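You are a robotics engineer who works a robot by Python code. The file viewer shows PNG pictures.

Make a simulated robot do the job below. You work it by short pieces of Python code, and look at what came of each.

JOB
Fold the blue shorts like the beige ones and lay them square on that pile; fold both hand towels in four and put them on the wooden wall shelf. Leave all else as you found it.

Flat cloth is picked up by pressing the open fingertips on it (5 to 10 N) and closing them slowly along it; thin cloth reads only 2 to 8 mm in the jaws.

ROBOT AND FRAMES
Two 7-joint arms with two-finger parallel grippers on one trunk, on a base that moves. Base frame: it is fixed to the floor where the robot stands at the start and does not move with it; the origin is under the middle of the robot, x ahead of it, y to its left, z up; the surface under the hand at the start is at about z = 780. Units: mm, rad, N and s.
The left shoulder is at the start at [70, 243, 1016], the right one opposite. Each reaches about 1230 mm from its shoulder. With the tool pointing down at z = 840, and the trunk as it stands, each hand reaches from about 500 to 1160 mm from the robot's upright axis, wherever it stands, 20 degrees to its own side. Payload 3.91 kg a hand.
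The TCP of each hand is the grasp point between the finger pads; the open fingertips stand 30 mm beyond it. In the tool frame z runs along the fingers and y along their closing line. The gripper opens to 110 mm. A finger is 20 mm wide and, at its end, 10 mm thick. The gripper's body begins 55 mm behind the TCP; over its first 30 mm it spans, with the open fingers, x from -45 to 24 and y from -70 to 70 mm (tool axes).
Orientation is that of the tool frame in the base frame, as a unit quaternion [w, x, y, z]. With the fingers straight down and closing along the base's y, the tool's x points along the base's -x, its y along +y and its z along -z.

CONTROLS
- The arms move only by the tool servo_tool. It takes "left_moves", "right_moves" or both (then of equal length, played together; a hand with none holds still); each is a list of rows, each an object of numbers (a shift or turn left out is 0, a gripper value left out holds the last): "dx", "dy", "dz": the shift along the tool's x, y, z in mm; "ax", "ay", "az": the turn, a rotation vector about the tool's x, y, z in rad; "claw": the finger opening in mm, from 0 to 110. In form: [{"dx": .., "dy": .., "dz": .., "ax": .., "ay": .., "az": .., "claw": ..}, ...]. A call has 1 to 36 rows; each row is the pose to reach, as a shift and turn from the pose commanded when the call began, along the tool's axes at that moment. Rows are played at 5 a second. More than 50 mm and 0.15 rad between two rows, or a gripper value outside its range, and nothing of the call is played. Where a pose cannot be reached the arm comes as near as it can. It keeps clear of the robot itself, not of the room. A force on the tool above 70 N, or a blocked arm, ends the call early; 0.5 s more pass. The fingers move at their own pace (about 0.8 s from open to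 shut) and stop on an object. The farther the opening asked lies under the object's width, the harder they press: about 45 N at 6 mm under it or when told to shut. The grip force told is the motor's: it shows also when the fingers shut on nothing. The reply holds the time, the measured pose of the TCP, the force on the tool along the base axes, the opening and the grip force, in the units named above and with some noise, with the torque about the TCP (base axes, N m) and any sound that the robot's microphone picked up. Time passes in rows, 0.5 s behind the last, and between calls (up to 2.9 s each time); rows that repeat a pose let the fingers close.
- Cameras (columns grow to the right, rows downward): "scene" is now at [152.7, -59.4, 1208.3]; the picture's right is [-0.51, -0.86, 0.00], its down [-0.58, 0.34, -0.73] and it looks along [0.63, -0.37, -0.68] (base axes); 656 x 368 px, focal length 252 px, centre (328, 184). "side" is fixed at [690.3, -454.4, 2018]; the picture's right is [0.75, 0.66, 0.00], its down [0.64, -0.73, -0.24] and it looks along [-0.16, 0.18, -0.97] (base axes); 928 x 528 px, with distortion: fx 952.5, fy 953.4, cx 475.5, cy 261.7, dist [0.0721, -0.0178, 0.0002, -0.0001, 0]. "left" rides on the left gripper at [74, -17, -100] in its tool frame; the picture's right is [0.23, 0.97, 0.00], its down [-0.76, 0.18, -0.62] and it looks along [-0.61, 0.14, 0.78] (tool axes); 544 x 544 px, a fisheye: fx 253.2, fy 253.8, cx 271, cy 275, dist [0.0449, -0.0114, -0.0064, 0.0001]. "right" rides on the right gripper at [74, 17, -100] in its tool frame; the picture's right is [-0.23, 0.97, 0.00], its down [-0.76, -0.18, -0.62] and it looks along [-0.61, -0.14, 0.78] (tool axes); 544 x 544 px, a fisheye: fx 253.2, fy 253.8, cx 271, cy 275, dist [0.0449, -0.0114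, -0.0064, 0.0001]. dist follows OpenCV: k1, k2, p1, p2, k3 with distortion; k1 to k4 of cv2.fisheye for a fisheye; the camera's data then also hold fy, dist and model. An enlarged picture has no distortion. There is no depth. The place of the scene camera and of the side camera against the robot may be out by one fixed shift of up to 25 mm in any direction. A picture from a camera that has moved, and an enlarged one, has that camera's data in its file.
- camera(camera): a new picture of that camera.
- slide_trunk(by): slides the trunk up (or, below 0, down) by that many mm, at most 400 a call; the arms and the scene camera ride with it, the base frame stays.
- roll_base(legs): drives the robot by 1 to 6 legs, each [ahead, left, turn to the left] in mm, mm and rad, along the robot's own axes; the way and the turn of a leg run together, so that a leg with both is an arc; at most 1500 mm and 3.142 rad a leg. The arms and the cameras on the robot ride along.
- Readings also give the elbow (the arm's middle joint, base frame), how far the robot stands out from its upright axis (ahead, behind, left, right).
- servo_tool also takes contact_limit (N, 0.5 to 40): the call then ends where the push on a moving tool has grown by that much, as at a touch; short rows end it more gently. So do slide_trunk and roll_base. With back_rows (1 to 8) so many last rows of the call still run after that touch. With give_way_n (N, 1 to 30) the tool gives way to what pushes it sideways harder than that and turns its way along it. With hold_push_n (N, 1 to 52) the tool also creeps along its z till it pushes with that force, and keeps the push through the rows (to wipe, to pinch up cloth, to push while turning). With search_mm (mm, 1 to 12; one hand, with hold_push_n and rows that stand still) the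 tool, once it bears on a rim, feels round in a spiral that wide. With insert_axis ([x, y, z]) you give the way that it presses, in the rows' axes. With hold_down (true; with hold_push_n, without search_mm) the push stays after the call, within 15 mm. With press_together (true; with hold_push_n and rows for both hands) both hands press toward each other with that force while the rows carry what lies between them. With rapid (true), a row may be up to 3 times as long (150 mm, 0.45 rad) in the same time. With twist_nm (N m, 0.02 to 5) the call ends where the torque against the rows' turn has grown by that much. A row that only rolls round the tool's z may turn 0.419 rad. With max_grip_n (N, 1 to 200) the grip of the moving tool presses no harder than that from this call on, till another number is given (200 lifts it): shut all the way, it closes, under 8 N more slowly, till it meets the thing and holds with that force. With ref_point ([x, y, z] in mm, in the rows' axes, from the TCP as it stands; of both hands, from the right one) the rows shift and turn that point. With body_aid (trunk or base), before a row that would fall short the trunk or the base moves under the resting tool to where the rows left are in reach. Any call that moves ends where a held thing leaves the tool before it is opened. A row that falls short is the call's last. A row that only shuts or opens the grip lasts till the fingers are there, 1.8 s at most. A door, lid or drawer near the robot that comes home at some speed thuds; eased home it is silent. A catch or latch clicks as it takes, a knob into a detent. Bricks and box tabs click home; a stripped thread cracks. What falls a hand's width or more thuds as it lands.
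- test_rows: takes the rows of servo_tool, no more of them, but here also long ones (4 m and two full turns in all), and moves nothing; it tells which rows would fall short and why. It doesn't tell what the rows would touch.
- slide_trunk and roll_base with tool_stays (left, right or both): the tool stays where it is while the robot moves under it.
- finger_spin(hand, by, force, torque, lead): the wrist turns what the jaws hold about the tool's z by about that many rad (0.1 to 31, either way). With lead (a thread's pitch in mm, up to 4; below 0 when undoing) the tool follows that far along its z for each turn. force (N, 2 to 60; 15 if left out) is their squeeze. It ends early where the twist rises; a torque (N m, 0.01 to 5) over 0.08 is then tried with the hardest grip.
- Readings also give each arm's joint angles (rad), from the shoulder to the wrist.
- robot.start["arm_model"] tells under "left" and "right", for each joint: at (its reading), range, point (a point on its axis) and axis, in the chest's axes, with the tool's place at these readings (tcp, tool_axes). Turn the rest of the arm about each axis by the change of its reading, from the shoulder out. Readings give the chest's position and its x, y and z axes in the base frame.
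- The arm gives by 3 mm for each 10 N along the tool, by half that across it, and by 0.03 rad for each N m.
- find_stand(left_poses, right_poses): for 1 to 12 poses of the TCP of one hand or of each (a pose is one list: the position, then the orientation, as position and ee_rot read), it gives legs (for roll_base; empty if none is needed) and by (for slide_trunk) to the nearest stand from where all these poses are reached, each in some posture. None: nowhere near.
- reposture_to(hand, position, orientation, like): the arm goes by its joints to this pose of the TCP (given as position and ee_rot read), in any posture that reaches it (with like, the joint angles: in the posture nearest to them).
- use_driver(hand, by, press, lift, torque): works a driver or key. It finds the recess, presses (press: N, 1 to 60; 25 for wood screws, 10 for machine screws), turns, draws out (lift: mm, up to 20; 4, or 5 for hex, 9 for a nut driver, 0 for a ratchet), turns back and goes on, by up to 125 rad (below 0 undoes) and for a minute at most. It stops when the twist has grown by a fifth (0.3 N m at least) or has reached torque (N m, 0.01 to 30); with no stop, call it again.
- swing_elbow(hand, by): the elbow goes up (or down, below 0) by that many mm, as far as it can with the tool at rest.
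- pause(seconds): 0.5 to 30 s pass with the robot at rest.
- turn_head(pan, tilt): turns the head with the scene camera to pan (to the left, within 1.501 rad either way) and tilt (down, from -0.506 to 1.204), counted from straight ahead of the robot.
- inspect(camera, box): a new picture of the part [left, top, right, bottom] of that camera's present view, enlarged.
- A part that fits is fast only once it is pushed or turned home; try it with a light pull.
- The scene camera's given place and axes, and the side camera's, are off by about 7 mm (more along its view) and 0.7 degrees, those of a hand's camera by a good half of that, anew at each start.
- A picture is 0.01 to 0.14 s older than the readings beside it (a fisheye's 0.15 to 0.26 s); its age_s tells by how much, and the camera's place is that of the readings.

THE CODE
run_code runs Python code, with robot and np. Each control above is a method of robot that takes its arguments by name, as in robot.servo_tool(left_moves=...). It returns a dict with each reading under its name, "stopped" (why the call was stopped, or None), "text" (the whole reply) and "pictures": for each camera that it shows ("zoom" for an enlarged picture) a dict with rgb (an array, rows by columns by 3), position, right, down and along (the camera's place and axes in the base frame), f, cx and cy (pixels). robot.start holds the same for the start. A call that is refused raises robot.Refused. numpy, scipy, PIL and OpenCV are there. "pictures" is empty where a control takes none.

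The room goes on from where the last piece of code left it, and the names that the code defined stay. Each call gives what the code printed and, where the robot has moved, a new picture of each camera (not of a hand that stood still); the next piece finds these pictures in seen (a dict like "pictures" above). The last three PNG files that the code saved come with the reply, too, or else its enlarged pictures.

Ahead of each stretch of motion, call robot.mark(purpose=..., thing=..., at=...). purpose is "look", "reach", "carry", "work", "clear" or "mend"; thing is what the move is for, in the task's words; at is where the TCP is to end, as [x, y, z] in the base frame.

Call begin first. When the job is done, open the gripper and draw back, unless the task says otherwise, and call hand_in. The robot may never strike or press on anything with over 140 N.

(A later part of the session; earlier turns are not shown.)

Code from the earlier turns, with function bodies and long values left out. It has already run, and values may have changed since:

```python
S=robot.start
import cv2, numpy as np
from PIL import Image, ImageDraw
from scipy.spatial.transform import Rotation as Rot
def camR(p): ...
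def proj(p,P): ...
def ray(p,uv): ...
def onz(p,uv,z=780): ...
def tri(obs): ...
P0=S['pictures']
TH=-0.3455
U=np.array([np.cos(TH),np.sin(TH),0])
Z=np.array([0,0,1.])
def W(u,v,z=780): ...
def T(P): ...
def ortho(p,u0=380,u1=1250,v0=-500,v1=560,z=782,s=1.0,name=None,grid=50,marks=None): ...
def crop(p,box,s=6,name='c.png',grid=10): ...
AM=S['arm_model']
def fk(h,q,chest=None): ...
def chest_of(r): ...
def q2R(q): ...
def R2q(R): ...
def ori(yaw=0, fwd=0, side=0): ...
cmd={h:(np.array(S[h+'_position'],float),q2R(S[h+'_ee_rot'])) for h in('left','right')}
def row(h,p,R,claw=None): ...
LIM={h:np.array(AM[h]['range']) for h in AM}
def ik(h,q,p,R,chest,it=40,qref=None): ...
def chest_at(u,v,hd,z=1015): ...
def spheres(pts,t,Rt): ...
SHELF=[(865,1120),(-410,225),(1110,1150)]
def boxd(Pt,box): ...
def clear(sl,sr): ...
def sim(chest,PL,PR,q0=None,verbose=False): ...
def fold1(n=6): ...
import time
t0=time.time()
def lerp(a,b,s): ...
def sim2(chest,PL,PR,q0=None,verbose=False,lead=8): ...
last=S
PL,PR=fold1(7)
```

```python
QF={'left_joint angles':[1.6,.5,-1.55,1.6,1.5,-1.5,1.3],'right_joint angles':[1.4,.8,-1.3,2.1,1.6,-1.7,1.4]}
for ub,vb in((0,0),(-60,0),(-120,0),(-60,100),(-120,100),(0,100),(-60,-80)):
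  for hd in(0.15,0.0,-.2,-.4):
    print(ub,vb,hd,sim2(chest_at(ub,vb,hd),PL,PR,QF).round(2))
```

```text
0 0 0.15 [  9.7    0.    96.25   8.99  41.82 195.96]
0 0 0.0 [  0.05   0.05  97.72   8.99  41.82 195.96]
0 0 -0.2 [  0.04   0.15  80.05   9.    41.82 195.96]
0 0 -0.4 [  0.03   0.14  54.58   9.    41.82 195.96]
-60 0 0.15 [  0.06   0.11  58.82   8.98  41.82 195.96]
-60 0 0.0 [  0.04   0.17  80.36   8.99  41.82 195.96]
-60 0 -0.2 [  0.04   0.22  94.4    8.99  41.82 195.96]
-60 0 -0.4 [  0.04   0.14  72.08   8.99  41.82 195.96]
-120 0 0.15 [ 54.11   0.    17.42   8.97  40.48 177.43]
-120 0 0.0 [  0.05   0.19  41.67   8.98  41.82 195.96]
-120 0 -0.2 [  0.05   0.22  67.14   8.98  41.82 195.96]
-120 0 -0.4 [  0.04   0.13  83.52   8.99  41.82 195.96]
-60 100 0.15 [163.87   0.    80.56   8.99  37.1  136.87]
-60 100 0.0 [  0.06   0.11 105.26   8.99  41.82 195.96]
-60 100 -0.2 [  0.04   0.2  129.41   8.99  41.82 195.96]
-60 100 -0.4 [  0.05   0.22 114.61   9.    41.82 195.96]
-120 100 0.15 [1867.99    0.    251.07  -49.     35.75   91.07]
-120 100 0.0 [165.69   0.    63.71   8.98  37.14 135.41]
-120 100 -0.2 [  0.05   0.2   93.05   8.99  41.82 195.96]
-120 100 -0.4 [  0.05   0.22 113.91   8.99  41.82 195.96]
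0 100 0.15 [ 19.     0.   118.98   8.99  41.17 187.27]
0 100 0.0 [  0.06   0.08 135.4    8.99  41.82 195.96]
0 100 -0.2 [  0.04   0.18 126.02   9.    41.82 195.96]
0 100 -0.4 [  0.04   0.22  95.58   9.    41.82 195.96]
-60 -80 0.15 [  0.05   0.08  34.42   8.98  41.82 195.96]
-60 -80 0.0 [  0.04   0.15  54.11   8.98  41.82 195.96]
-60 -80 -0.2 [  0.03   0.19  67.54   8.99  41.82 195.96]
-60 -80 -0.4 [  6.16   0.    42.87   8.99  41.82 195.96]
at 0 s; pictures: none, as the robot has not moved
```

```python
HS=('left','right')
claw={'left':110.,'right':110.}
def meas(r,h): return (np.array(r[h+'_position'],float),q2R(r[h+'_ee_rot']))
def show(r):
    for h in HS:
        if h+'_position' in r:
            p,R=meas(r,h);print(h,'uvz',T(p).round(1),'z-axis',T(R[:,2]).round(2),'y-axis',T(R[:,1]).round(2),'F',r.get(h+'_wrist_force'),'open',r.get(h+'_opening'),'grip',r.get(h+'_grip_force'),'q',np.round(r.get(h+'_joint angles'),2),'elbow',T(r[h+'_elbow']).round())
    b=r.get('robot x, y, heading')
    if b: print('base',T([b[0],b[1],0])[:2].round(),round(b[2]-TH,3),'chest z',r['chest position'][2],'stopped:',r['stopped'],'t',r.get('clock'))
    ex={k:v for k,v in r.items() if k not in S and k not in('pictures','text')}
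    if ex:print(ex)
def sync(r,force=False):
    global last
    last={**last,**r}
    for h in HS:
        if h+'_position' not in r:continue
        m=meas(r,h);d=np.linalg.norm(m[0]-cmd[h][0]);a=np.linalg.norm(Rot.from_matrix(m[1].T@cmd[h][1]).as_rotvec())
        if force or d>5 or a>.03:
            cmd[h]=m
            if not force:print('resync',h,round(d,1),round(a,3))
def drive(u,v,hd,**k):
    b=last['robot x, y, heading'];th=hd+TH-b[2];d=W(u,v,0)[:2]-np.array(b[:2]);a=-(b[2]+th/2)
    e=np.array([[np.cos(a),-np.sin(a)],[np.sin(a),np.cos(a)]])@d/np.sinc(th/2/np.pi)
    r=robot.roll_base(legs=[[float(e[0]),float(e[1]),float(th)]],**k);sync(r,True);show(r);return r
def ease(s): return s*s*(3-2*s)
def nrows(a,b,v=38,w=.11):
    return int(max(2,np.ceil(np.linalg.norm(a[0]-b[0])/v),np.ceil(np.linalg.norm(Rot.from_matrix(a[1].T@b[1]).as_rotvec())/w)))
def mkrows(h,P):
    return [row(h,x[0],x[1],x[2] if len(x)>2 else None) for x in P]
def args(L,R):
    k={}
    if L is not None:k['left_moves']=mkrows('left',L)
    if R is not None:k['right_moves']=mkrows('right',R)
    return k
def test(L=None,R=None):
    t=robot.test_rows(**args(L,R));print('TEST',t['text']);return 'short' not in t['text'] or 'none' in t['text'].lower()
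def play(L=None,R=None,quiet=False,**kw):
    r=robot.servo_tool(**args(L,R),**kw)
    for h,P in(('left',L),('right',R)):
        if P is not None:
            cmd[h]=(np.array(P[-1][0],float),P[-1][1])
            for x in P:
                if len(x)>2 and x[2] is not None:claw[h]=x[2]
    sync(r)
    if not quiet:show(r)
    return r
def mark(purpose,thing,at): robot.mark(purpose=purpose,thing=thing,at=[float(x) for x in at])
mark('reach','blue shorts',W(633,-121,955))
r=drive(-50,70,-.25)
print(r['text'])
```

```text
left uvz [ 629.5 -129.7  955. ] z-axis [-0.  0. -1.] y-axis [0.26 0.97 0.  ] F [0.1, -0.3, 0.2] open 110.0 grip 0.0 q [ 1.7   0.49 -1.46  1.83  1.72 -1.7   1.36] elbow [ 611.  372. 1081.]
right uvz [ 340.5 -718.7  934.4] z-axis [-0. -0. -1.] y-axis [ 0.27  0.96 -0.  ] F [-0.2, 0.0, 0.1] open 110.0 grip 0.1 q [ 0.11  1.53  0.14  1.91  1.61 -1.82  0.35] elbow [-150. -713. 1005.]
base [-53.  72.] -0.266 chest z 1015.1 stopped: None t 2.7
clock: 2.7
left_position: [548.4, -335.2, 955.0]
left_ee_rot: [-0.001, 0.3, 0.954, 0.001]
left_wrist_force: [0.1, -0.3, 0.2]
left_moment: [0.04, 0.02, 0.0]
left_opening: 110.0
left_grip_force: 0.0
left_joint angles: [1.695, 0.487, -1.464, 1.831, 1.716, -1.698, 1.36]
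left_elbow: [701.0, 143.0, 1081.0]
right_position: [77.0, -791.6, 934.4]
right_ee_rot: [-0.001, 0.302, 0.953, 0.0]
right_wrist_force: [-0.2, 0.0, 0.1]
right_moment: [0.01, -0.02, 0.0]
right_opening: 110.0
right_grip_force: 0.1
right_joint angles: [0.113, 1.532, 0.141, 1.908, 1.614, -1.82, 0.346]
right_elbow: [-383.0, -620.0, 1005.0]
trunk travel left (down, up): [-461.0, 479.0]
robot x, y, heading: [-25.4, 85.7, -0.611]
stands out: [760.0, 270.0, 540.0, 860.0]
chest position: [-19.2, 76.6, 1015.1]
chest axes: [[0.8198, -0.5726, -0.008], [0.5727, 0.8198, 0.0038], [0.0044, -0.0077, 1.0]]
head pan, tilt: [-0.532, 0.737]
at 3 s; pictures: scene, right, left, side
```

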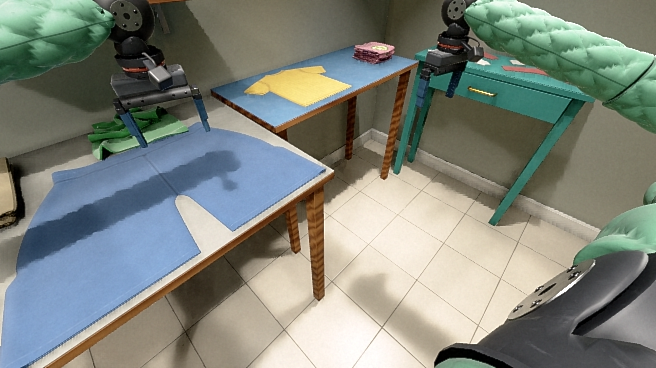

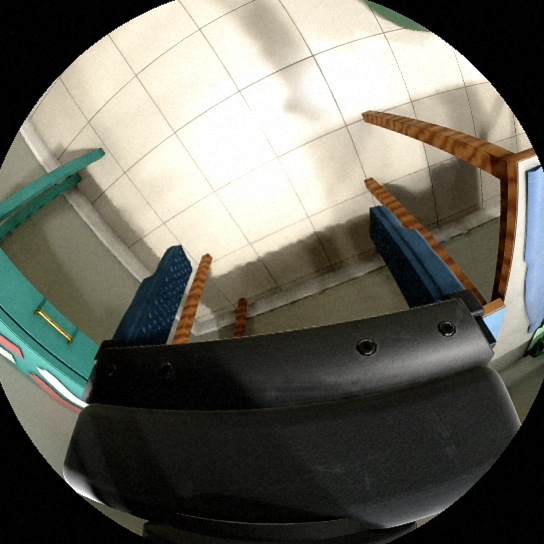

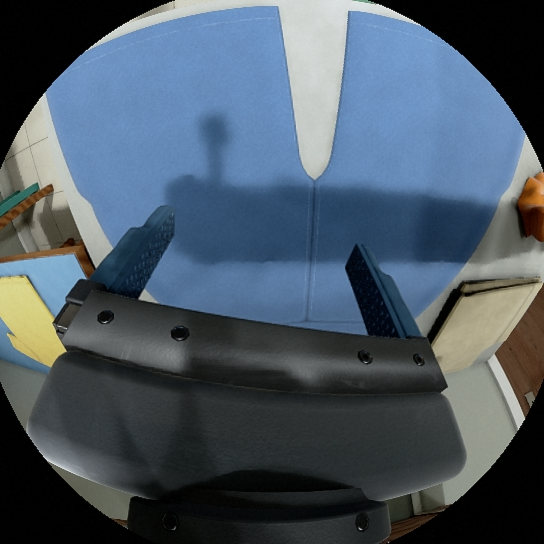

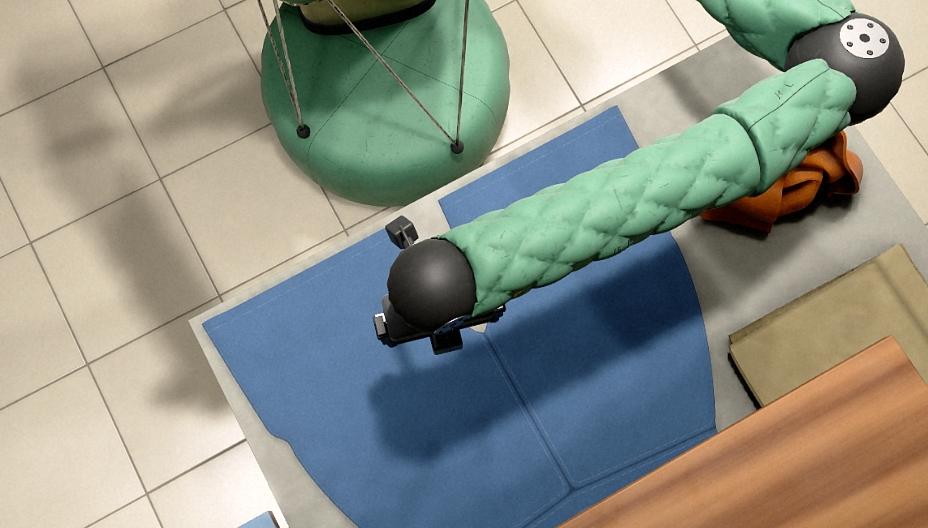

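```python
P1={k:v for k,v in seen.items()}
a=robot.inspect(camera='scene',box=[335,30,415,75])
b=robot.inspect(camera='scene',box=[460,40,570,102])
mark('look','blue shorts',cmd['left'][0])
r=robot.turn_head(pan=0.25,tilt=0.62);sync(r)
print(r['pictures'].keys())
ortho(P1['left'],name='o3.png');
Image.fromarray(a['pictures']['zoom']['rgb']).save('a.png');Image.fromarray(b['pictures']['zoom']['rgb']).save('b.png')
```

```text
dict_keys([])
at 4 s; pictures: scene, side, o3.png, a.png, b.png
```

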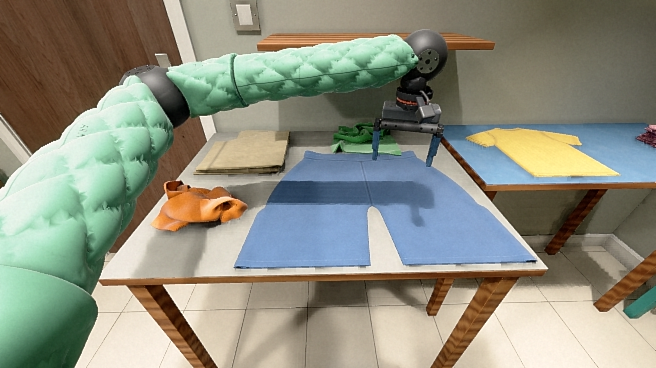

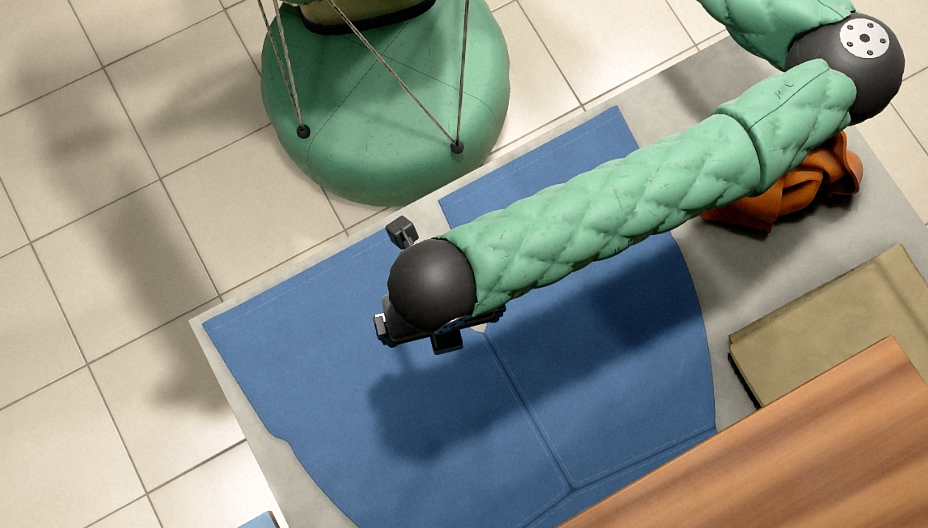

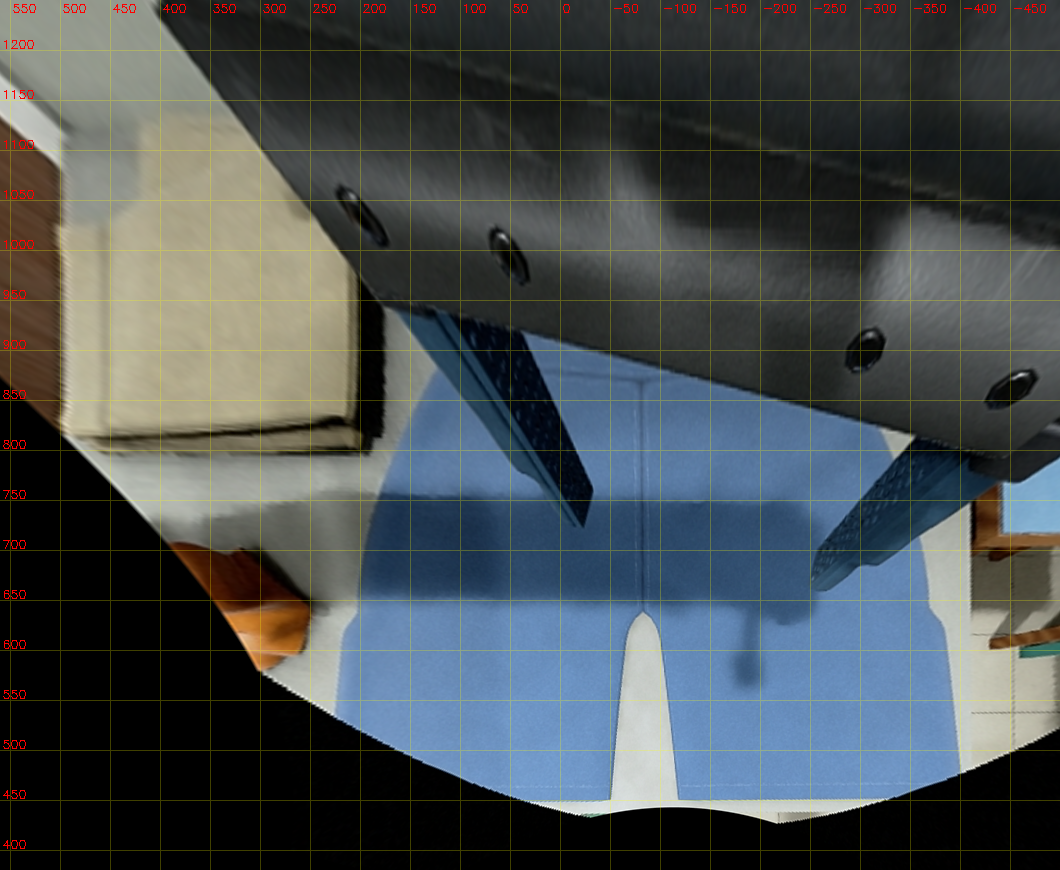

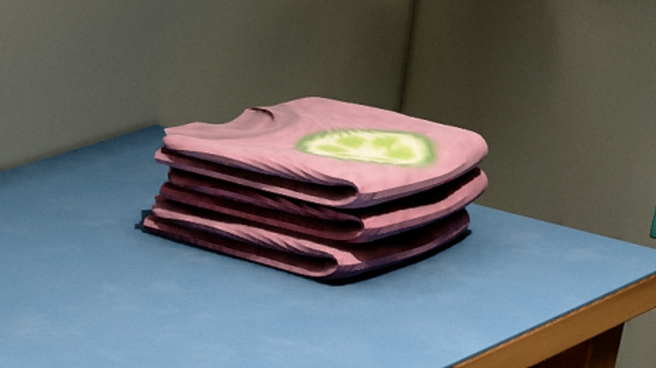

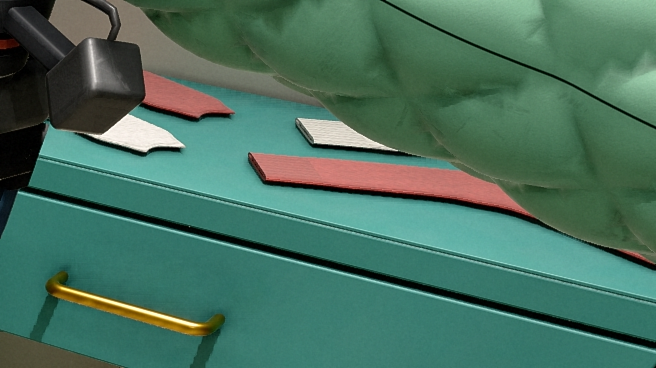

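```python
P2={k:v for k,v in seen.items()}
zp=robot.inspect(camera='scene',box=[185,118,305,185])['pictures']['zoom']
zs=robot.inspect(camera='scene',box=[215,0,335,67])['pictures']['zoom']
zr=robot.inspect(camera='scene',box=[420,15,520,71])['pictures']['zoom']
print(zp['rgb'].shape,{k:v for k,v in zp.items() if k!='rgb'})
```

```text
(368, 656, 3) {'position': array([ 130.3,    6. , 1221.7]), 'right': array([-0.351, -0.936, -0.006]), 'down': array([-0.546,  0.21 , -0.811]), 'along': array([ 0.761, -0.282, -0.585]), 'f': 1378.5, 'cx': 781.7, 'cy': 361.7, 'age_s': 0.032}
at 4 s; pictures: 019_zoom.png, 020_zoom.png, 021_zoom.png
```

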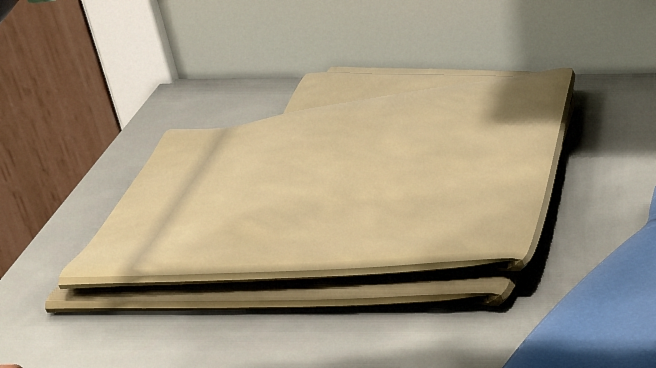

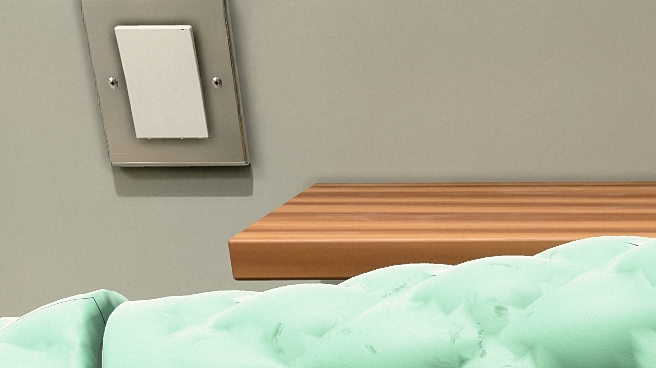

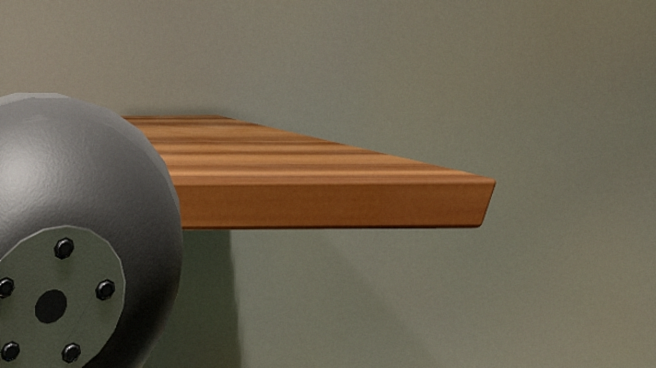

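```python
zl=robot.inspect(camera='left',box=[420,265,544,389])['pictures']['zoom']
zg=robot.inspect(camera='scene',box=[320,112,440,179])['pictures']['zoom']
zh=robot.inspect(camera='scene',box=[470,235,560,285])['pictures']['zoom']
```

```text
at 4 s; pictures: 022_zoom.png, 023_zoom.png, 024_zoom.png
```

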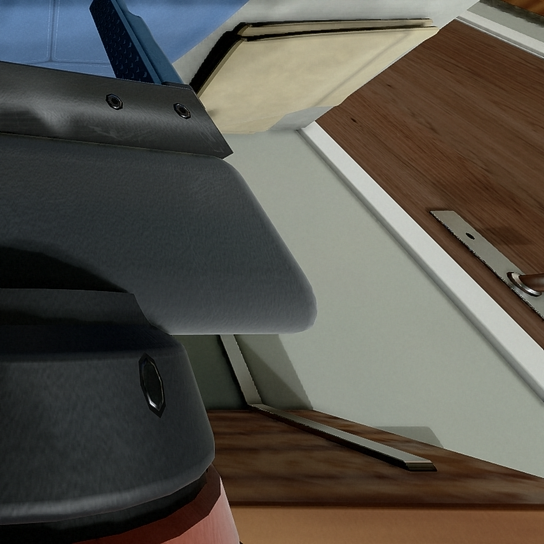

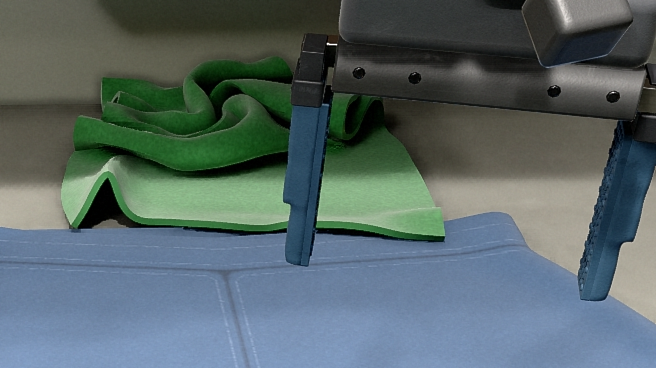

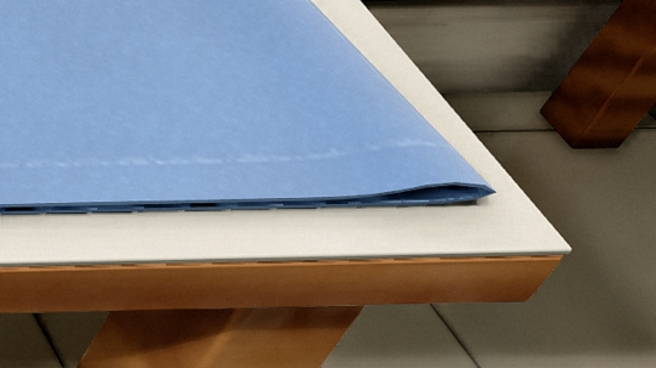

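```python
from scipy.optimize import least_squares
def fixside(p): 
    q=dict(p);q['position']=np.array(p['position'])+16*U;return q
def adj(p,x,hd):
    q=dict(p);Rc=camR(p);Rb=Rot.from_rotvec(Z*hd).as_matrix()
    q['position']=np.array(p['position'])+Rb@x[:3]
    Rn=Rot.from_rotvec(x[3:6]).as_matrix()@Rc;q['right'],q['down'],q['along']=Rn;return q
KP={'hLo':W(450,234,786),'hLi':W(450,-50,784),'hRi':W(450,-118,784),'hRo':W(451,-400,786),'cr':W(638,-83,785),'se':W(868,-83,784),'tR':W(437,-412,780),'tL':W(437,501,780)}
obs=[(P0['scene'],0.005,{'hLo':(167,270),'hLi':(320,246),'hRi':(353,240),'hRo':(477,219),'cr':(320,181),'se':(308,134),'tR':(487,226)}),
 (P2['scene'],-.611,{'hLo':(234,266.5),'hLi':(371,265),'hRi':(403,264),'hRo':(537.5,261),'cr':(372,205),'se':(361.5,161.5),'tR':(548,269),'tL':(99,280)}),
 (P1['scene'],-.611,{'hLi':(200,255),'hRi':(227,235),'hRo':(326,168),'cr':(177,195),'tR':(334,170.5)})]
pl,Rl=meas(last,'left')
tips=[(zg,-.611,pl+Rl@np.array([10,-60,30]),(297,265)),(zg,-.611,pl+Rl@np.array([10,60,30]),(592,300))]
print([proj(a[0],a[2]) for a in tips])
def res(x):
    o=[]
    for p,hd,d in obs:
        for k,uv in d.items():o+=list(proj(adj(p,x,hd),KP[k])[0]-uv)
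    o+=list(x[:3]/30)+list(x[3:]/.015)
    return np.array(o)
f=least_squares(res,np.zeros(6),x_scale=[10,10,10,.01,.01,.01]);XS=f.x;print(XS,f.fun.round(1))
print([proj(adj(a[0],XS,a[1]),a[2]) for a in tips])
def fixscene(p,hd=None): return adj(p,XS,last['robot x, y, heading'][2] if hd is None else hd)
Zp=fixscene(zp);Zs=fixscene(zs);Zr=fixscene(zr)
sd=fixside(P0['side'])
print('shelf FL top',[T(x) if i==0 else x for i,x in enumerate(tri([(Zs,(229,240)),(sd,(891,336))]))])
def onu(p,uv,u):
    d=ray(p,uv);o=np.array(p['position']);t=(u-o@U)/(d@U);return T(o+d*t[:,None])
for u in(875,):print(onu(Zs,[(229,240),(233,281)],u),onu(Zr,[(495,181),(481,227)],u))
print('table back',T(onz(Zp,[(160,83),(640,72)],780)))
for u in(1110,1125):print('shelf back',onu(Zs,[(316,183),(110,166),(250,166)],u),onu(Zr,[(228,118)],u))
zsd=robot.inspect(camera='side',box=[700,220,928,420])['pictures']['zoom']
for nm,a,b in(('top waist near',(59,276),(795,63)),('top fold near',(524,259),(358,335)),('low fold near',(508,279),(356,303))):
    X,e=tri([(Zp,a),(fixside(zsd),b)]);print(nm,T(X),e)
ortho(Zp,u0=750,u1=1180,v0=130,v1=530,z=808,s=2,name='o1.png');
```

```text
[array([[601.98 , 285.108]]), array([[308.257, 250.057]])]
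[ 3.834 -1.605  5.567 -0.003 -0.01  -0.003] [ 0.6  1.2  1.6  0.2  1.7  0.7  2.   0.1  1.4  0.5  0.7  0.6 -0.2 -1.  -0.1  0.9  0.4  0.1  0.9  0.4 -0.4 -0.4  0.3  0.6 -0.4  0.6 -1.9 -1.1  0.1 -2.5 -1.9
 -1.8  2.7 -2.5 -1.6  1.8 -2.   1.  -2.8  1.3  0.1 -0.1  0.2 -0.2 -0.7 -0.2]
[array([[578.478, 303.631]]), array([[287.003, 268.648]])]
shelf FL top [array([ 875.329,  213.558, 1140.643]), [1.9, 1.9]]
[[ 875.     215.239 1141.409]
 [ 875.     216.2   1123.944]] [[ 875.    -414.207 1141.708]
 [ 875.    -414.849 1125.157]]
table back [[1131.647  507.762  780.   ]
 [1142.129  135.967  780.   ]]
shelf back [[1110.     209.601 1145.075]
 [1110.     333.253 1154.46 ]
 [1110.     248.516 1154.153]] [[1110.    -406.964 1144.285]]
shelf back [[1125.     212.071 1143.824]
 [1125.     337.604 1153.352]
 [1125.     251.578 1153.041]] [[1125.    -413.872 1143.023]]
top waist near [802.777 445.172 808.234] [0.5, 0.5]
top fold near [812.888 181.022 809.13 ] [0.7, 0.7]
low fold near [799.113 189.52  804.395] [0.1, 0.1]
at 4 s; pictures: o1.png
```

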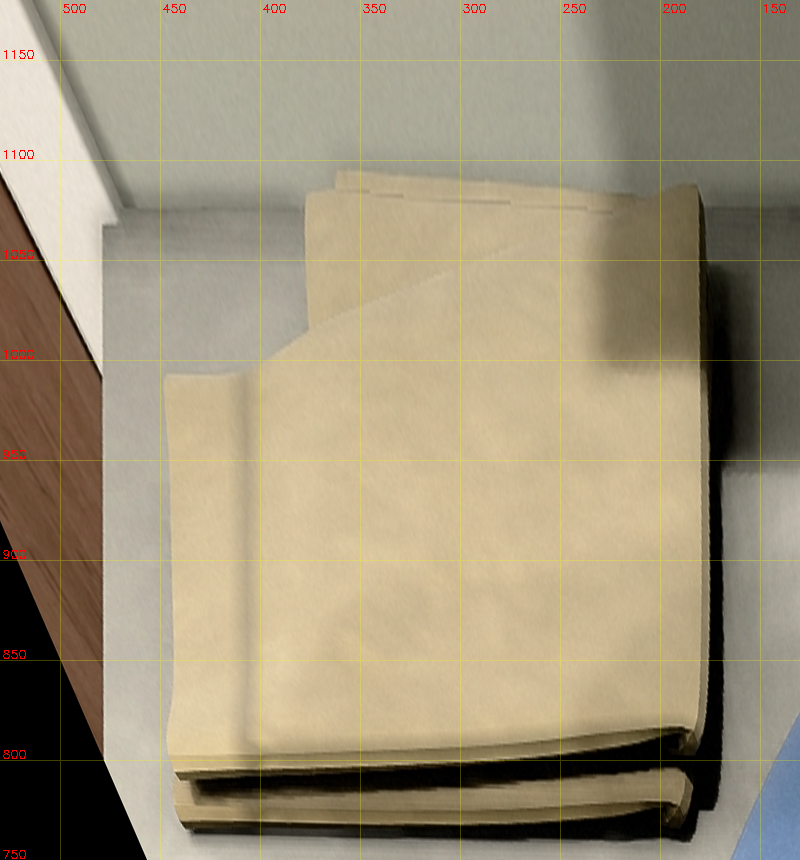

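```python
def seg(a,b,n=None,c0=None,c1=None,e=ease,v=34,w=.10):
    n=n or nrows(a,b,v*.9,w*.9)+1;o=[]
    for i in range(1,n+1):
        s=e(i/n);x=lerp(a,b,s);o.append((x[0],x[1],None if c1 is None else (c1 if c0 is None else c0+(c1-c0)*s)))
    return o
def chk(P,h):
    a=cmd[h];m=0;w=0
    for x in P:
        m=max(m,np.linalg.norm(x[0]-a[0]));w=max(w,np.linalg.norm(Rot.from_matrix(a[1].T@x[1]).as_rotvec()));a=x
    return round(m,1),round(w,3),len(P)
HL=(W(855,-258,872),ori(0,.5,0));HR=(W(472,-372,880),ori())
n=13
L=seg(cmd['left'],HL,n,110,58);R=seg(cmd['right'],HR,n,110,58)
print(chk(L,'left'),chk(R,'right'))
test(L,R)
def foldA(n):
    PL=[];PR=[]
    for s in np.linspace(0,1,n):
        a=np.pi*s
        PL.append((W(878,-100-160*np.cos(a),812+105*np.sin(a)),ori(0,.5,-.6*s),0))
        PR.append((W(472,-95-280*np.cos(a),814+170*np.sin(a)),ori(0,0,-.8*s),0))
    return PL,PR
PL,PR=foldA(12)
test(L[3::3]+PL,R[3::3]+PR)
print(sim2(chest_of(last),PL,PR,QF,verbose=True))
```

```text
(np.float64(31.4), np.float64(0.065), 13) (np.float64(43.2), np.float64(0.031), 13)
TEST every row is in reach
TEST right hand would fall short: row 10, 11, 12, 13, 14, 15, 16 (row 10: joint 1, 2 at its end (1 is at the shoulder); short by 13.0 mm and 0.017 rad; another posture of the arm reaches the last pose; with body_aid the robot looks for a place from which the rows are in reach)
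l [ 1.6   0.19 -1.69  1.22  1.14 -1.35  1.37] [ 616.  208. 1025.] 0 r [ 1.34  1.1  -1.32  2.17  1.51 -1.66  0.79] [  95. -701.  960.] 0 [222. 105.  46. 223.]
l [ 1.61  0.22 -1.66  1.26  1.15 -1.34  1.39] [ 618.  226. 1036.] 0 r [ 1.43  1.06 -1.33  2.18  1.53 -1.76  0.84] [ 118. -696.  982.] 0 [222.  80.  75. 223.]
l [ 1.63  0.27 -1.63  1.32  1.17 -1.33  1.4 ] [ 620.  255. 1045.] 0 r [ 1.55  0.99 -1.38  2.2   1.58 -1.84  0.94] [ 156. -684. 1016.] 0 [221.  61. 102. 223.]
l [ 1.64  0.35 -1.6   1.39  1.18 -1.31  1.41] [ 621.  295. 1051.] 0 r [ 1.7   0.88 -1.47  2.21  1.65 -1.87  1.06] [ 207. -657. 1067.] 0 [220.  47. 124. 223.]
l [ 1.64  0.43 -1.58  1.47  1.19 -1.28  1.42] [ 618.  341. 1052.] 0 r [ 1.84  0.73 -1.58  2.21  1.73 -1.86  1.19] [ 263. -611. 1131.] 0 [211.  40. 140. 223.]
l [ 1.64  0.52 -1.55  1.54  1.2  -1.25  1.42] [ 611.  390. 1049.] 0 r [ 1.96  0.56 -1.67  2.18  1.82 -1.83  1.32] [ 316. -542. 1196.] 0 [200.  37. 147. 223.]
l [ 1.62  0.62 -1.53  1.61  1.21 -1.2   1.41] [ 600.  439. 1040.] 0 r [ 2.05  0.36 -1.74  2.12  1.89 -1.79  1.41] [ 361. -454. 1248.] 0 [182.  38. 146. 223.]
l [ 1.59  0.71 -1.52  1.67  1.21 -1.14  1.4 ] [ 585.  485. 1028.] 0 r [ 2.09  0.17 -1.79  2.04  1.95 -1.76  1.48] [ 394. -360. 1276.] 0 [163.  44. 137. 223.]
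l [ 1.56  0.78 -1.51  1.71  1.21 -1.08  1.39] [ 568.  524. 1014.] 0 r [ 2.11  0.   -1.83  1.95  1.98 -1.75  1.53] [ 416. -270. 1284.] 0 [136.  55. 119. 223.]
l [ 1.52  0.85 -1.5   1.74  1.21 -1.    1.37] [551. 554. 998.] 0 r [ 2.1  -0.14 -1.88  1.87  2.   -1.74  1.55] [ 430. -193. 1274.] 0 [ 99.  74.  93. 223.]
l [ 1.47  0.89 -1.49  1.75  1.2  -0.92  1.37] [539. 575. 981.] 0 r [ 2.06 -0.26 -1.93  1.8   2.   -1.76  1.58] [ 442. -137. 1247.] 0 [ 71. 100.  61. 223.]
l [ 1.42  0.91 -1.49  1.76  1.19 -0.83  1.38] [531. 584. 964.] 0 r [ 2.   -0.33 -1.99  1.75  1.97 -1.78  1.6 ] [ 453. -102. 1212.] 0 [ 65. 130.  17. 223.]
[  0.164   0.074  65.234  36.963  16.892 222.958]
at 4 s; pictures: scene, side
```

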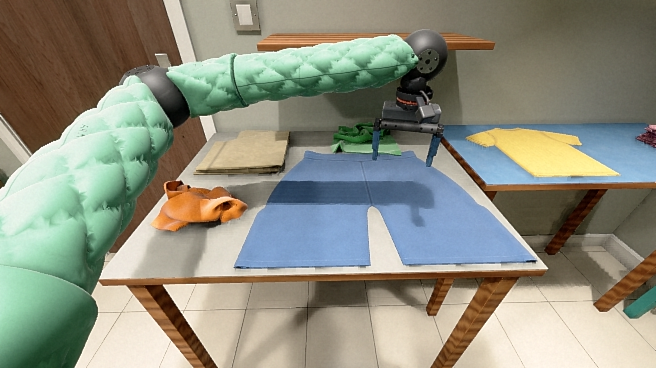

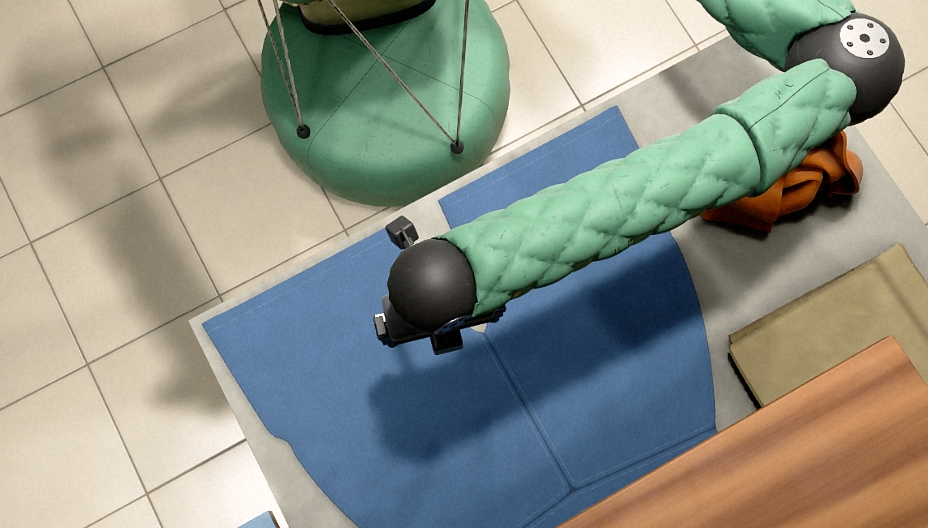

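```python
ch=chest_of(last)
qg=ik('right',[1.3,1.1,-1.25,2.17,1.5,-1.7,.8],HR[0],HR[1],ch)[0];print(qg)
qa=np.array(last['right_joint angles'])
for s in np.linspace(0,1,6):
    t,Rt,pts,_=fk('right',qa+(qg-qa)*s,ch);print(T(t).round(),T(pts[3]).round())
def repos(h,pose,like=None):
    k=dict(hand=h,position=[float(x) for x in pose[0]],orientation=R2q(pose[1]))
    if like is not None:k['like']=[float(x) for x in like]
    r=robot.reposture_to(**k);cmd[h]=(np.array(pose[0]),pose[1]);sync(r);show(r);return r
mark('reach','blue shorts',HR[0])
r=repos('right',HR,qg)
mark('reach','blue shorts',HL[0])
L=seg(cmd['left'],HL,10,110,58);R=seg(cmd['right'],HR,10,110,58);print(chk(L,'left'))
r=play(L,R)
```

```text
[ 1.382  1.082 -1.233  2.164  1.593 -1.762  0.805]
[ 335. -713.  942.] [-151. -713. 1004.]
[ 358. -665.  900.] [-127. -714.  960.]
[ 394. -599.  874.] [ -83. -715.  928.]
[ 431. -522.  865.] [ -23. -714.  918.]
[ 459. -442.  870.] [  43. -709.  933.]
[ 472. -372.  880.] [ 106. -700.  974.]
left uvz [ 629.6 -129.6  955.2] z-axis [-0.  0. -1.] y-axis [0.26 0.97 0.  ] F [0.1, -0.2, 0.2] open 110.0 grip 0.0 q [ 1.7   0.48 -1.46  1.83  1.72 -1.7   1.36] elbow [ 611.  371. 1081.]
right uvz [ 473.  -373.3  878.5] z-axis [-0.    0.01 -1.  ] y-axis [0.01 1.   0.01] F [0.0, 0.2, 0.2] open 110.0 grip 0.0 q [ 1.36  1.08 -1.19  2.18  1.6  -1.78  0.82] elbow [ 104. -700.  969.]
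base [-53.  72.] -0.266 chest z 1013.6 stopped: None t 9.6
(np.float64(40.3), np.float64(0.084), 10)
left uvz [ 854.6 -256.8  873.9] z-axis [ 0.48  0.   -0.88] y-axis [0. 1. 0.] F [0.1, -0.2, -0.2] open 56.9 grip 0.1 q [ 1.66  0.23 -1.65  1.34  1.17 -1.44  1.41] elbow [ 617.  231. 1063.]
right uvz [ 472.5 -371.6  879.9] z-axis [-0.    0.01 -1.  ] y-axis [0.   1.   0.01] F [0.2, -0.2, -0.2] open 59.3 grip 0.0 q [ 1.36  1.08 -1.19  2.18  1.6  -1.78  0.83] elbow [ 105. -700.  971.]
base [-53.  72.] -0.266 chest z 1015.6 stopped: None t 13.2
{"left joints allow a turn about the tool's z of": [4.363, -2.443], "right joints allow a turn about the tool's z of": [2.094, -3.665]}
at 13 s; pictures: scene, right, left, side
```

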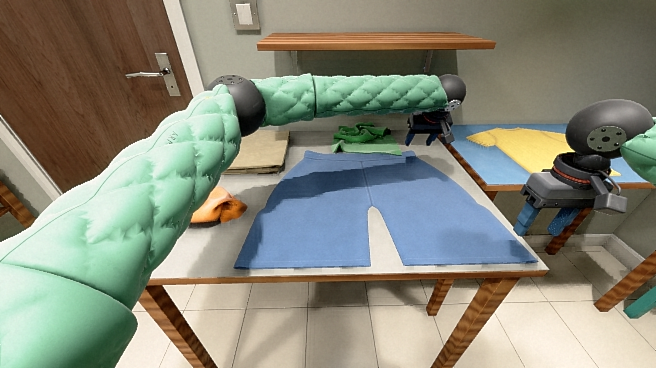

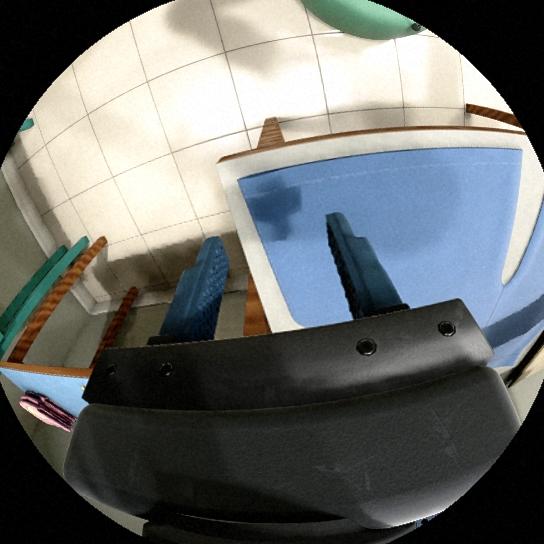

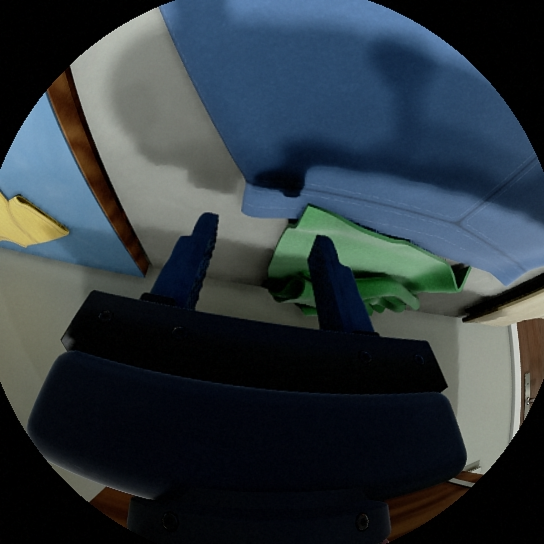

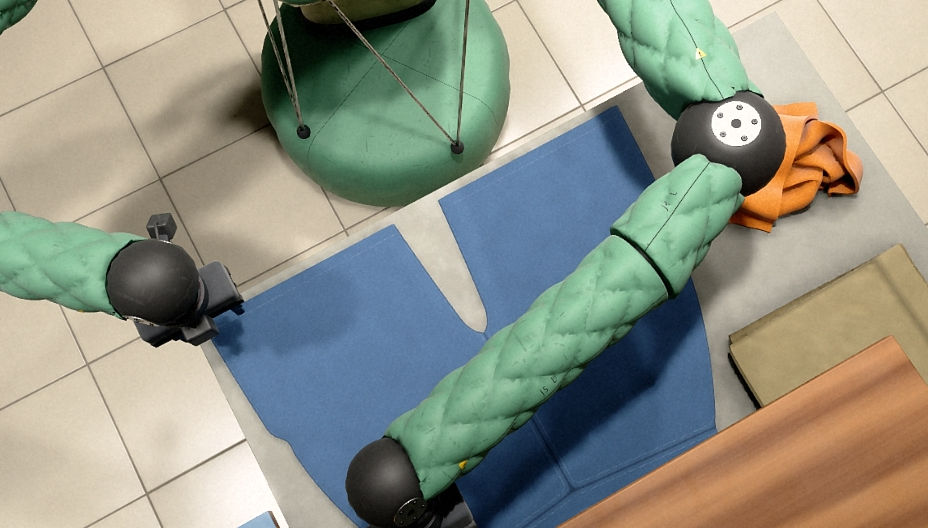

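```python
P3={k:v for k,v in seen.items()}
def tipcheck(h,p):
    pp,R=meas(last,h);o=last[h+'_opening']/2
    return proj(p,[pp+R@np.array([x,s*y,30]) for s in(-1,1) for x,y in((10,o),(10,o+10),(-10,o))]).round(1)
print(tipcheck('left',P3['left']),tipcheck('right',P3['right']))
ortho(P3['left'],u0=780,u1=1000,v0=-380,v1=-60,z=785,s=3,grid=20,name='o1.png')
ortho(P3['right'],u0=400,u1=600,v0=-440,v1=-100,z=785,s=3,grid=20,name='o2.png')
a=np.hstack([P3['left']['rgb'][190:290,170:370],P3['right']['rgb'][190:290,170:370]])
Image.fromarray(np.clip(a*1.6,0,255).astype(np.uint8)).resize((1600,400),Image.BICUBIC).save('c.png')
```

```text
[[227.1 213.1]
 [209.9 210. ]
 [222.7 242.6]
 [322.4 233.2]
 [337.7 236.9]
 [311.9 260. ]] [[219.7 233.3]
 [204.4 236.9]
 [230.1 260. ]
 [319.2 212.7]
 [336.4 209.6]
 [323.3 242.2]]
at 13 s; pictures: o1.png, o2.png, c.png
```

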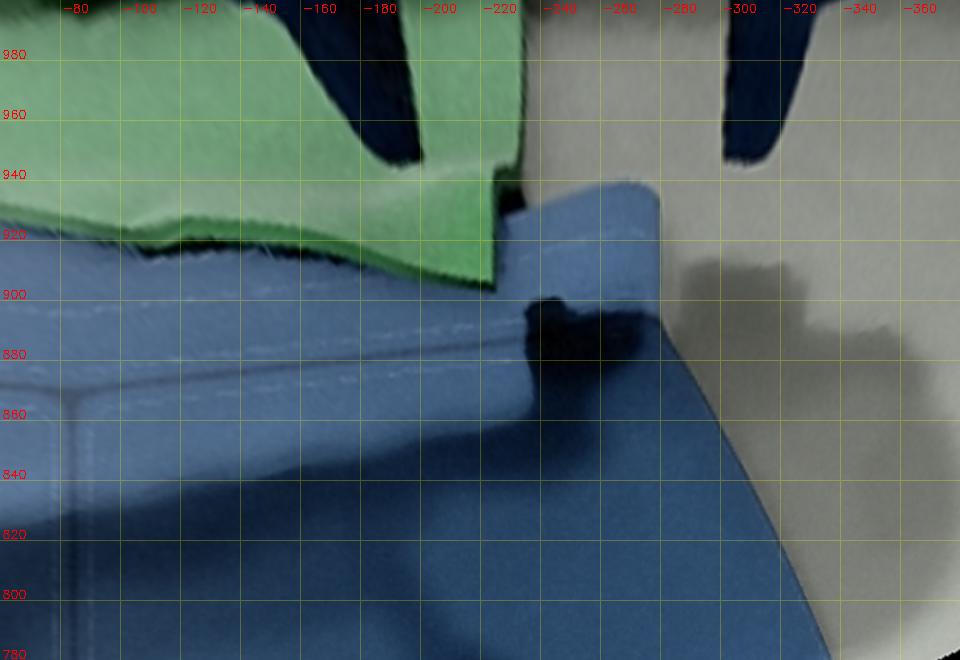

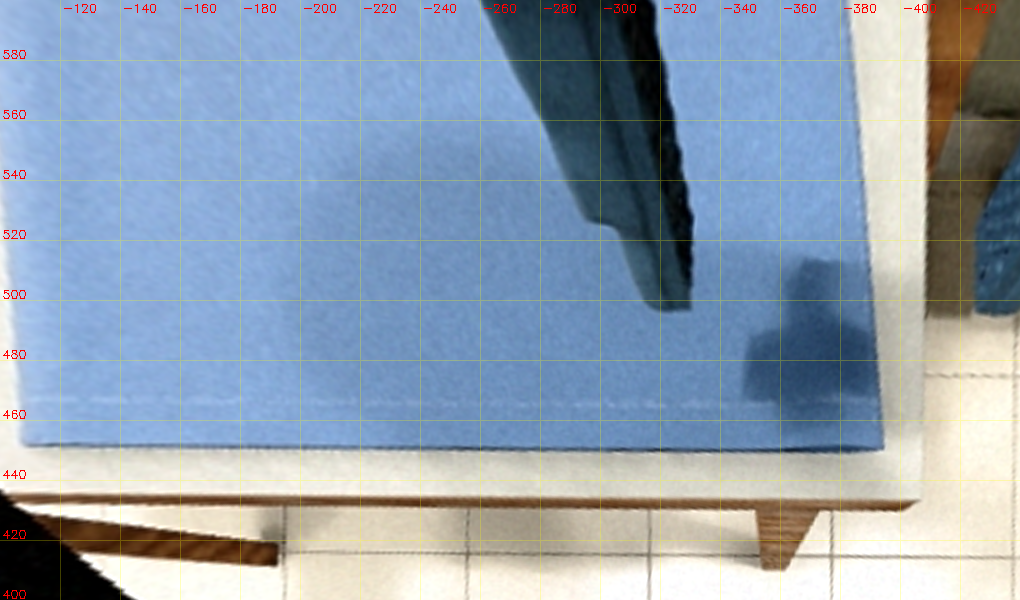

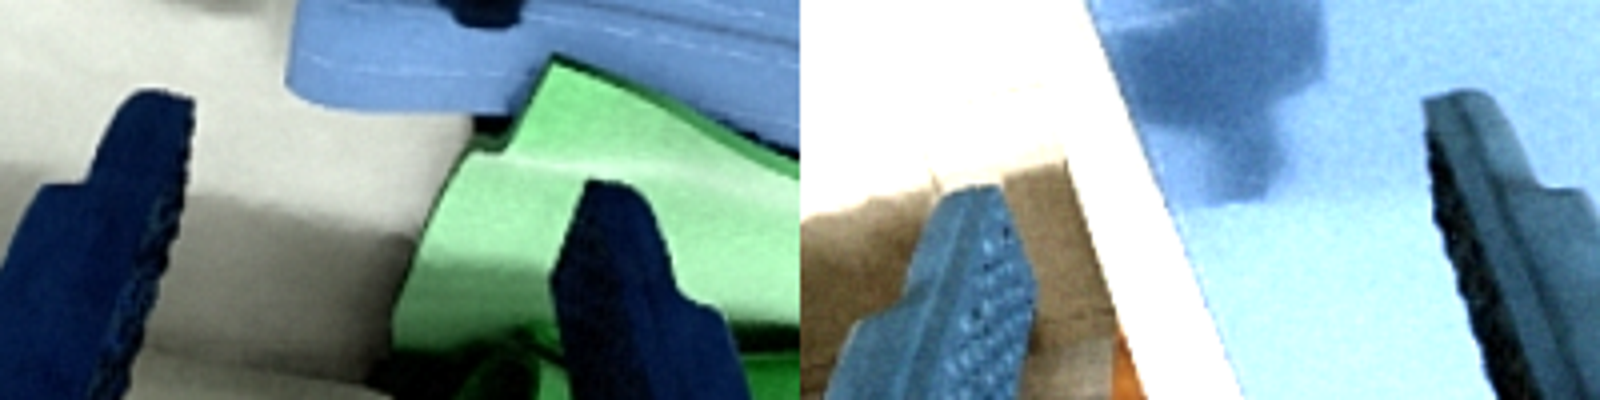

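```python
def adjc(p,x):
    # x in the camera's own axes
    q=dict(p);Rc=camR(p);q['position']=np.array(p['position'])+Rc.T@x[:3]
    q['right'],q['down'],q['along']=Rot.from_rotvec(x[3:6]).as_matrix()@Rc;return q
O=[('left',P0['left'],782,{'hLo':(449,234),'se':(874,-80),'tL':(437,500)}),
('left',P1['left'],782,{'hLi':(450,-50),'hRi':(450,-118),'cr':(638,-83),'se':(868,-81)}),
('left',P3['left'],785,{'se':(868,-84),'wR':(895,-280)}),
('right',P0['right'],782,{'se':(875,-68),'wR':(895,-274),'nR':(640,-361)}),
('right',P3['right'],785,{'hRo':(450,-394),'hRi':(452,-107),'tR':(435,-406)}),
('side',P0['side'],782,{'hLo':(434,234),'hLi':(434,-50),'hRi':(434,-118),'hRo':(435,-400),'cr':(623,-83),'se':(853,-83),'tL':(421,501),'tR':(421,-413),'nR':(625,-368)})]
names=sorted({k for o in O for k in o[3]});x0={}
for o in O:
    for k,v in o[3].items():x0.setdefault(k,v)
OB=[(c,p,k,proj(p,W(v[0],v[1],z))[0]) for c,p,z,d in O for k,v in d.items()]
TP={'left':[(-1,(218,214.5)),(1,(317,235.2))],'right':[(-1,(220,236.5)),(1,(325.7,214.7))]}
def res(x):
    C={'left':x[:6],'right':x[6:12],'side':x[12:18]};zt=x[18];ex=x[19];X=x[20:].reshape(-1,2);o=[]
    for c,p,k,uv in OB:
        i=names.index(k);o+=list((proj(adjc(p,C[c]),W(X[i,0],X[i,1],zt+(0 if k[0]=='t' else 4)))[0]-uv)/1.2)
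    for h in HS:
        pp,R=meas(last,h);op=last[h+'_opening']/2+ex
        for s,uv in TP[h]:o+=list((proj(adjc(P3[h],C[h]),pp+R@np.array([9,s*op,30]))[0]-uv)/1.2)
        o+=list(C[h][:3]/3)+list(C[h][3:]/.007)
    o+=list(C['side'][:3]/15)+list(C['side'][3:]/.012)+[(zt-780)/3,ex/2]
    return np.array(o)
f=least_squares(res,np.r_[np.zeros(18),780,0,np.array([x0[k] for k in names],float).ravel()],x_scale='jac')
x=f.x;CAL={'left':x[:6],'right':x[6:12],'side':x[12:18]};print(CAL,x[18:20],np.abs(f.fun).max())
KP2={k:x[20:].reshape(-1,2)[i] for i,k in enumerate(names)};print(KP2)
KP={k:W(v[0],v[1],x[18]+(0 if k[0]=='t' else 4)) for k,v in KP2.items()}
def res2(x):
    o=[]
    for p,hd,d in obs:
        for k,uv in d.items():o+=list(proj(adj(p,x,hd),KP[k])[0]-uv)
    return np.array(o+list(x[:3]/30)+list(x[3:]/.015))
XS=least_squares(res2,np.zeros(6),x_scale=[10,10,10,.01,.01,.01]).x;print(XS)
def fix(c,p): return fixscene(p) if c=='scene' else adjc(p,CAL[c])
def cam(c): return fix(c,robot.camera(camera=c)['pictures'][c])
def zoom(c,box):
    p=robot.inspect(camera=c,box=[int(b) for b in box])['pictures']['zoom']
    if c in HS:
        p0=robot.camera(camera=c)['pictures'][c];p1=adjc(p0,CAL[c]);q=dict(p);q['position']=p1['position']
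        q['right'],q['down'],q['along']=camR(p)@camR(p0).T@camR(p1);return q
    return fix(c,p)
print(T(onz(fix('left',P3['left']),proj(P3['left'],[W(880,-288,785),W(904,-225,785),W(940,-270,785)]),785)))
```

```text
{'left': array([ 3.998, -0.016, -1.533,  0.002,  0.002, -0.004]), 'right': array([-1.381, -1.116,  1.382,  0.002,  0.   ,  0.006]), 'side': array([ 6.105,  3.932, -5.929,  0.005, -0.004,  0.003])} [780.058   1.494] 1.3327543034792215
{'cr': array([637.821, -78.771]), 'hLi': array([449.783, -45.532]), 'hLo': array([447.686, 238.112]), 'hRi': array([ 449.889, -113.131]), 'hRo': array([ 450.142, -395.872]), 'nR': array([ 641.049, -364.409]), 'se': array([868.728, -77.517]), 'tL': array([433.493, 508.188]), 'tR': array([ 435.74 , -409.133]), 'wR': array([ 893.645, -276.555])}
[ 2.052 -0.549  6.822 -0.001 -0.005 -0.002]
[[ 878.25  -284.261  785.   ]
 [ 902.773 -221.107  785.   ]
 [ 938.624 -266.385  785.   ]]
at 13 s; pictures: none, as the robot has not moved
```

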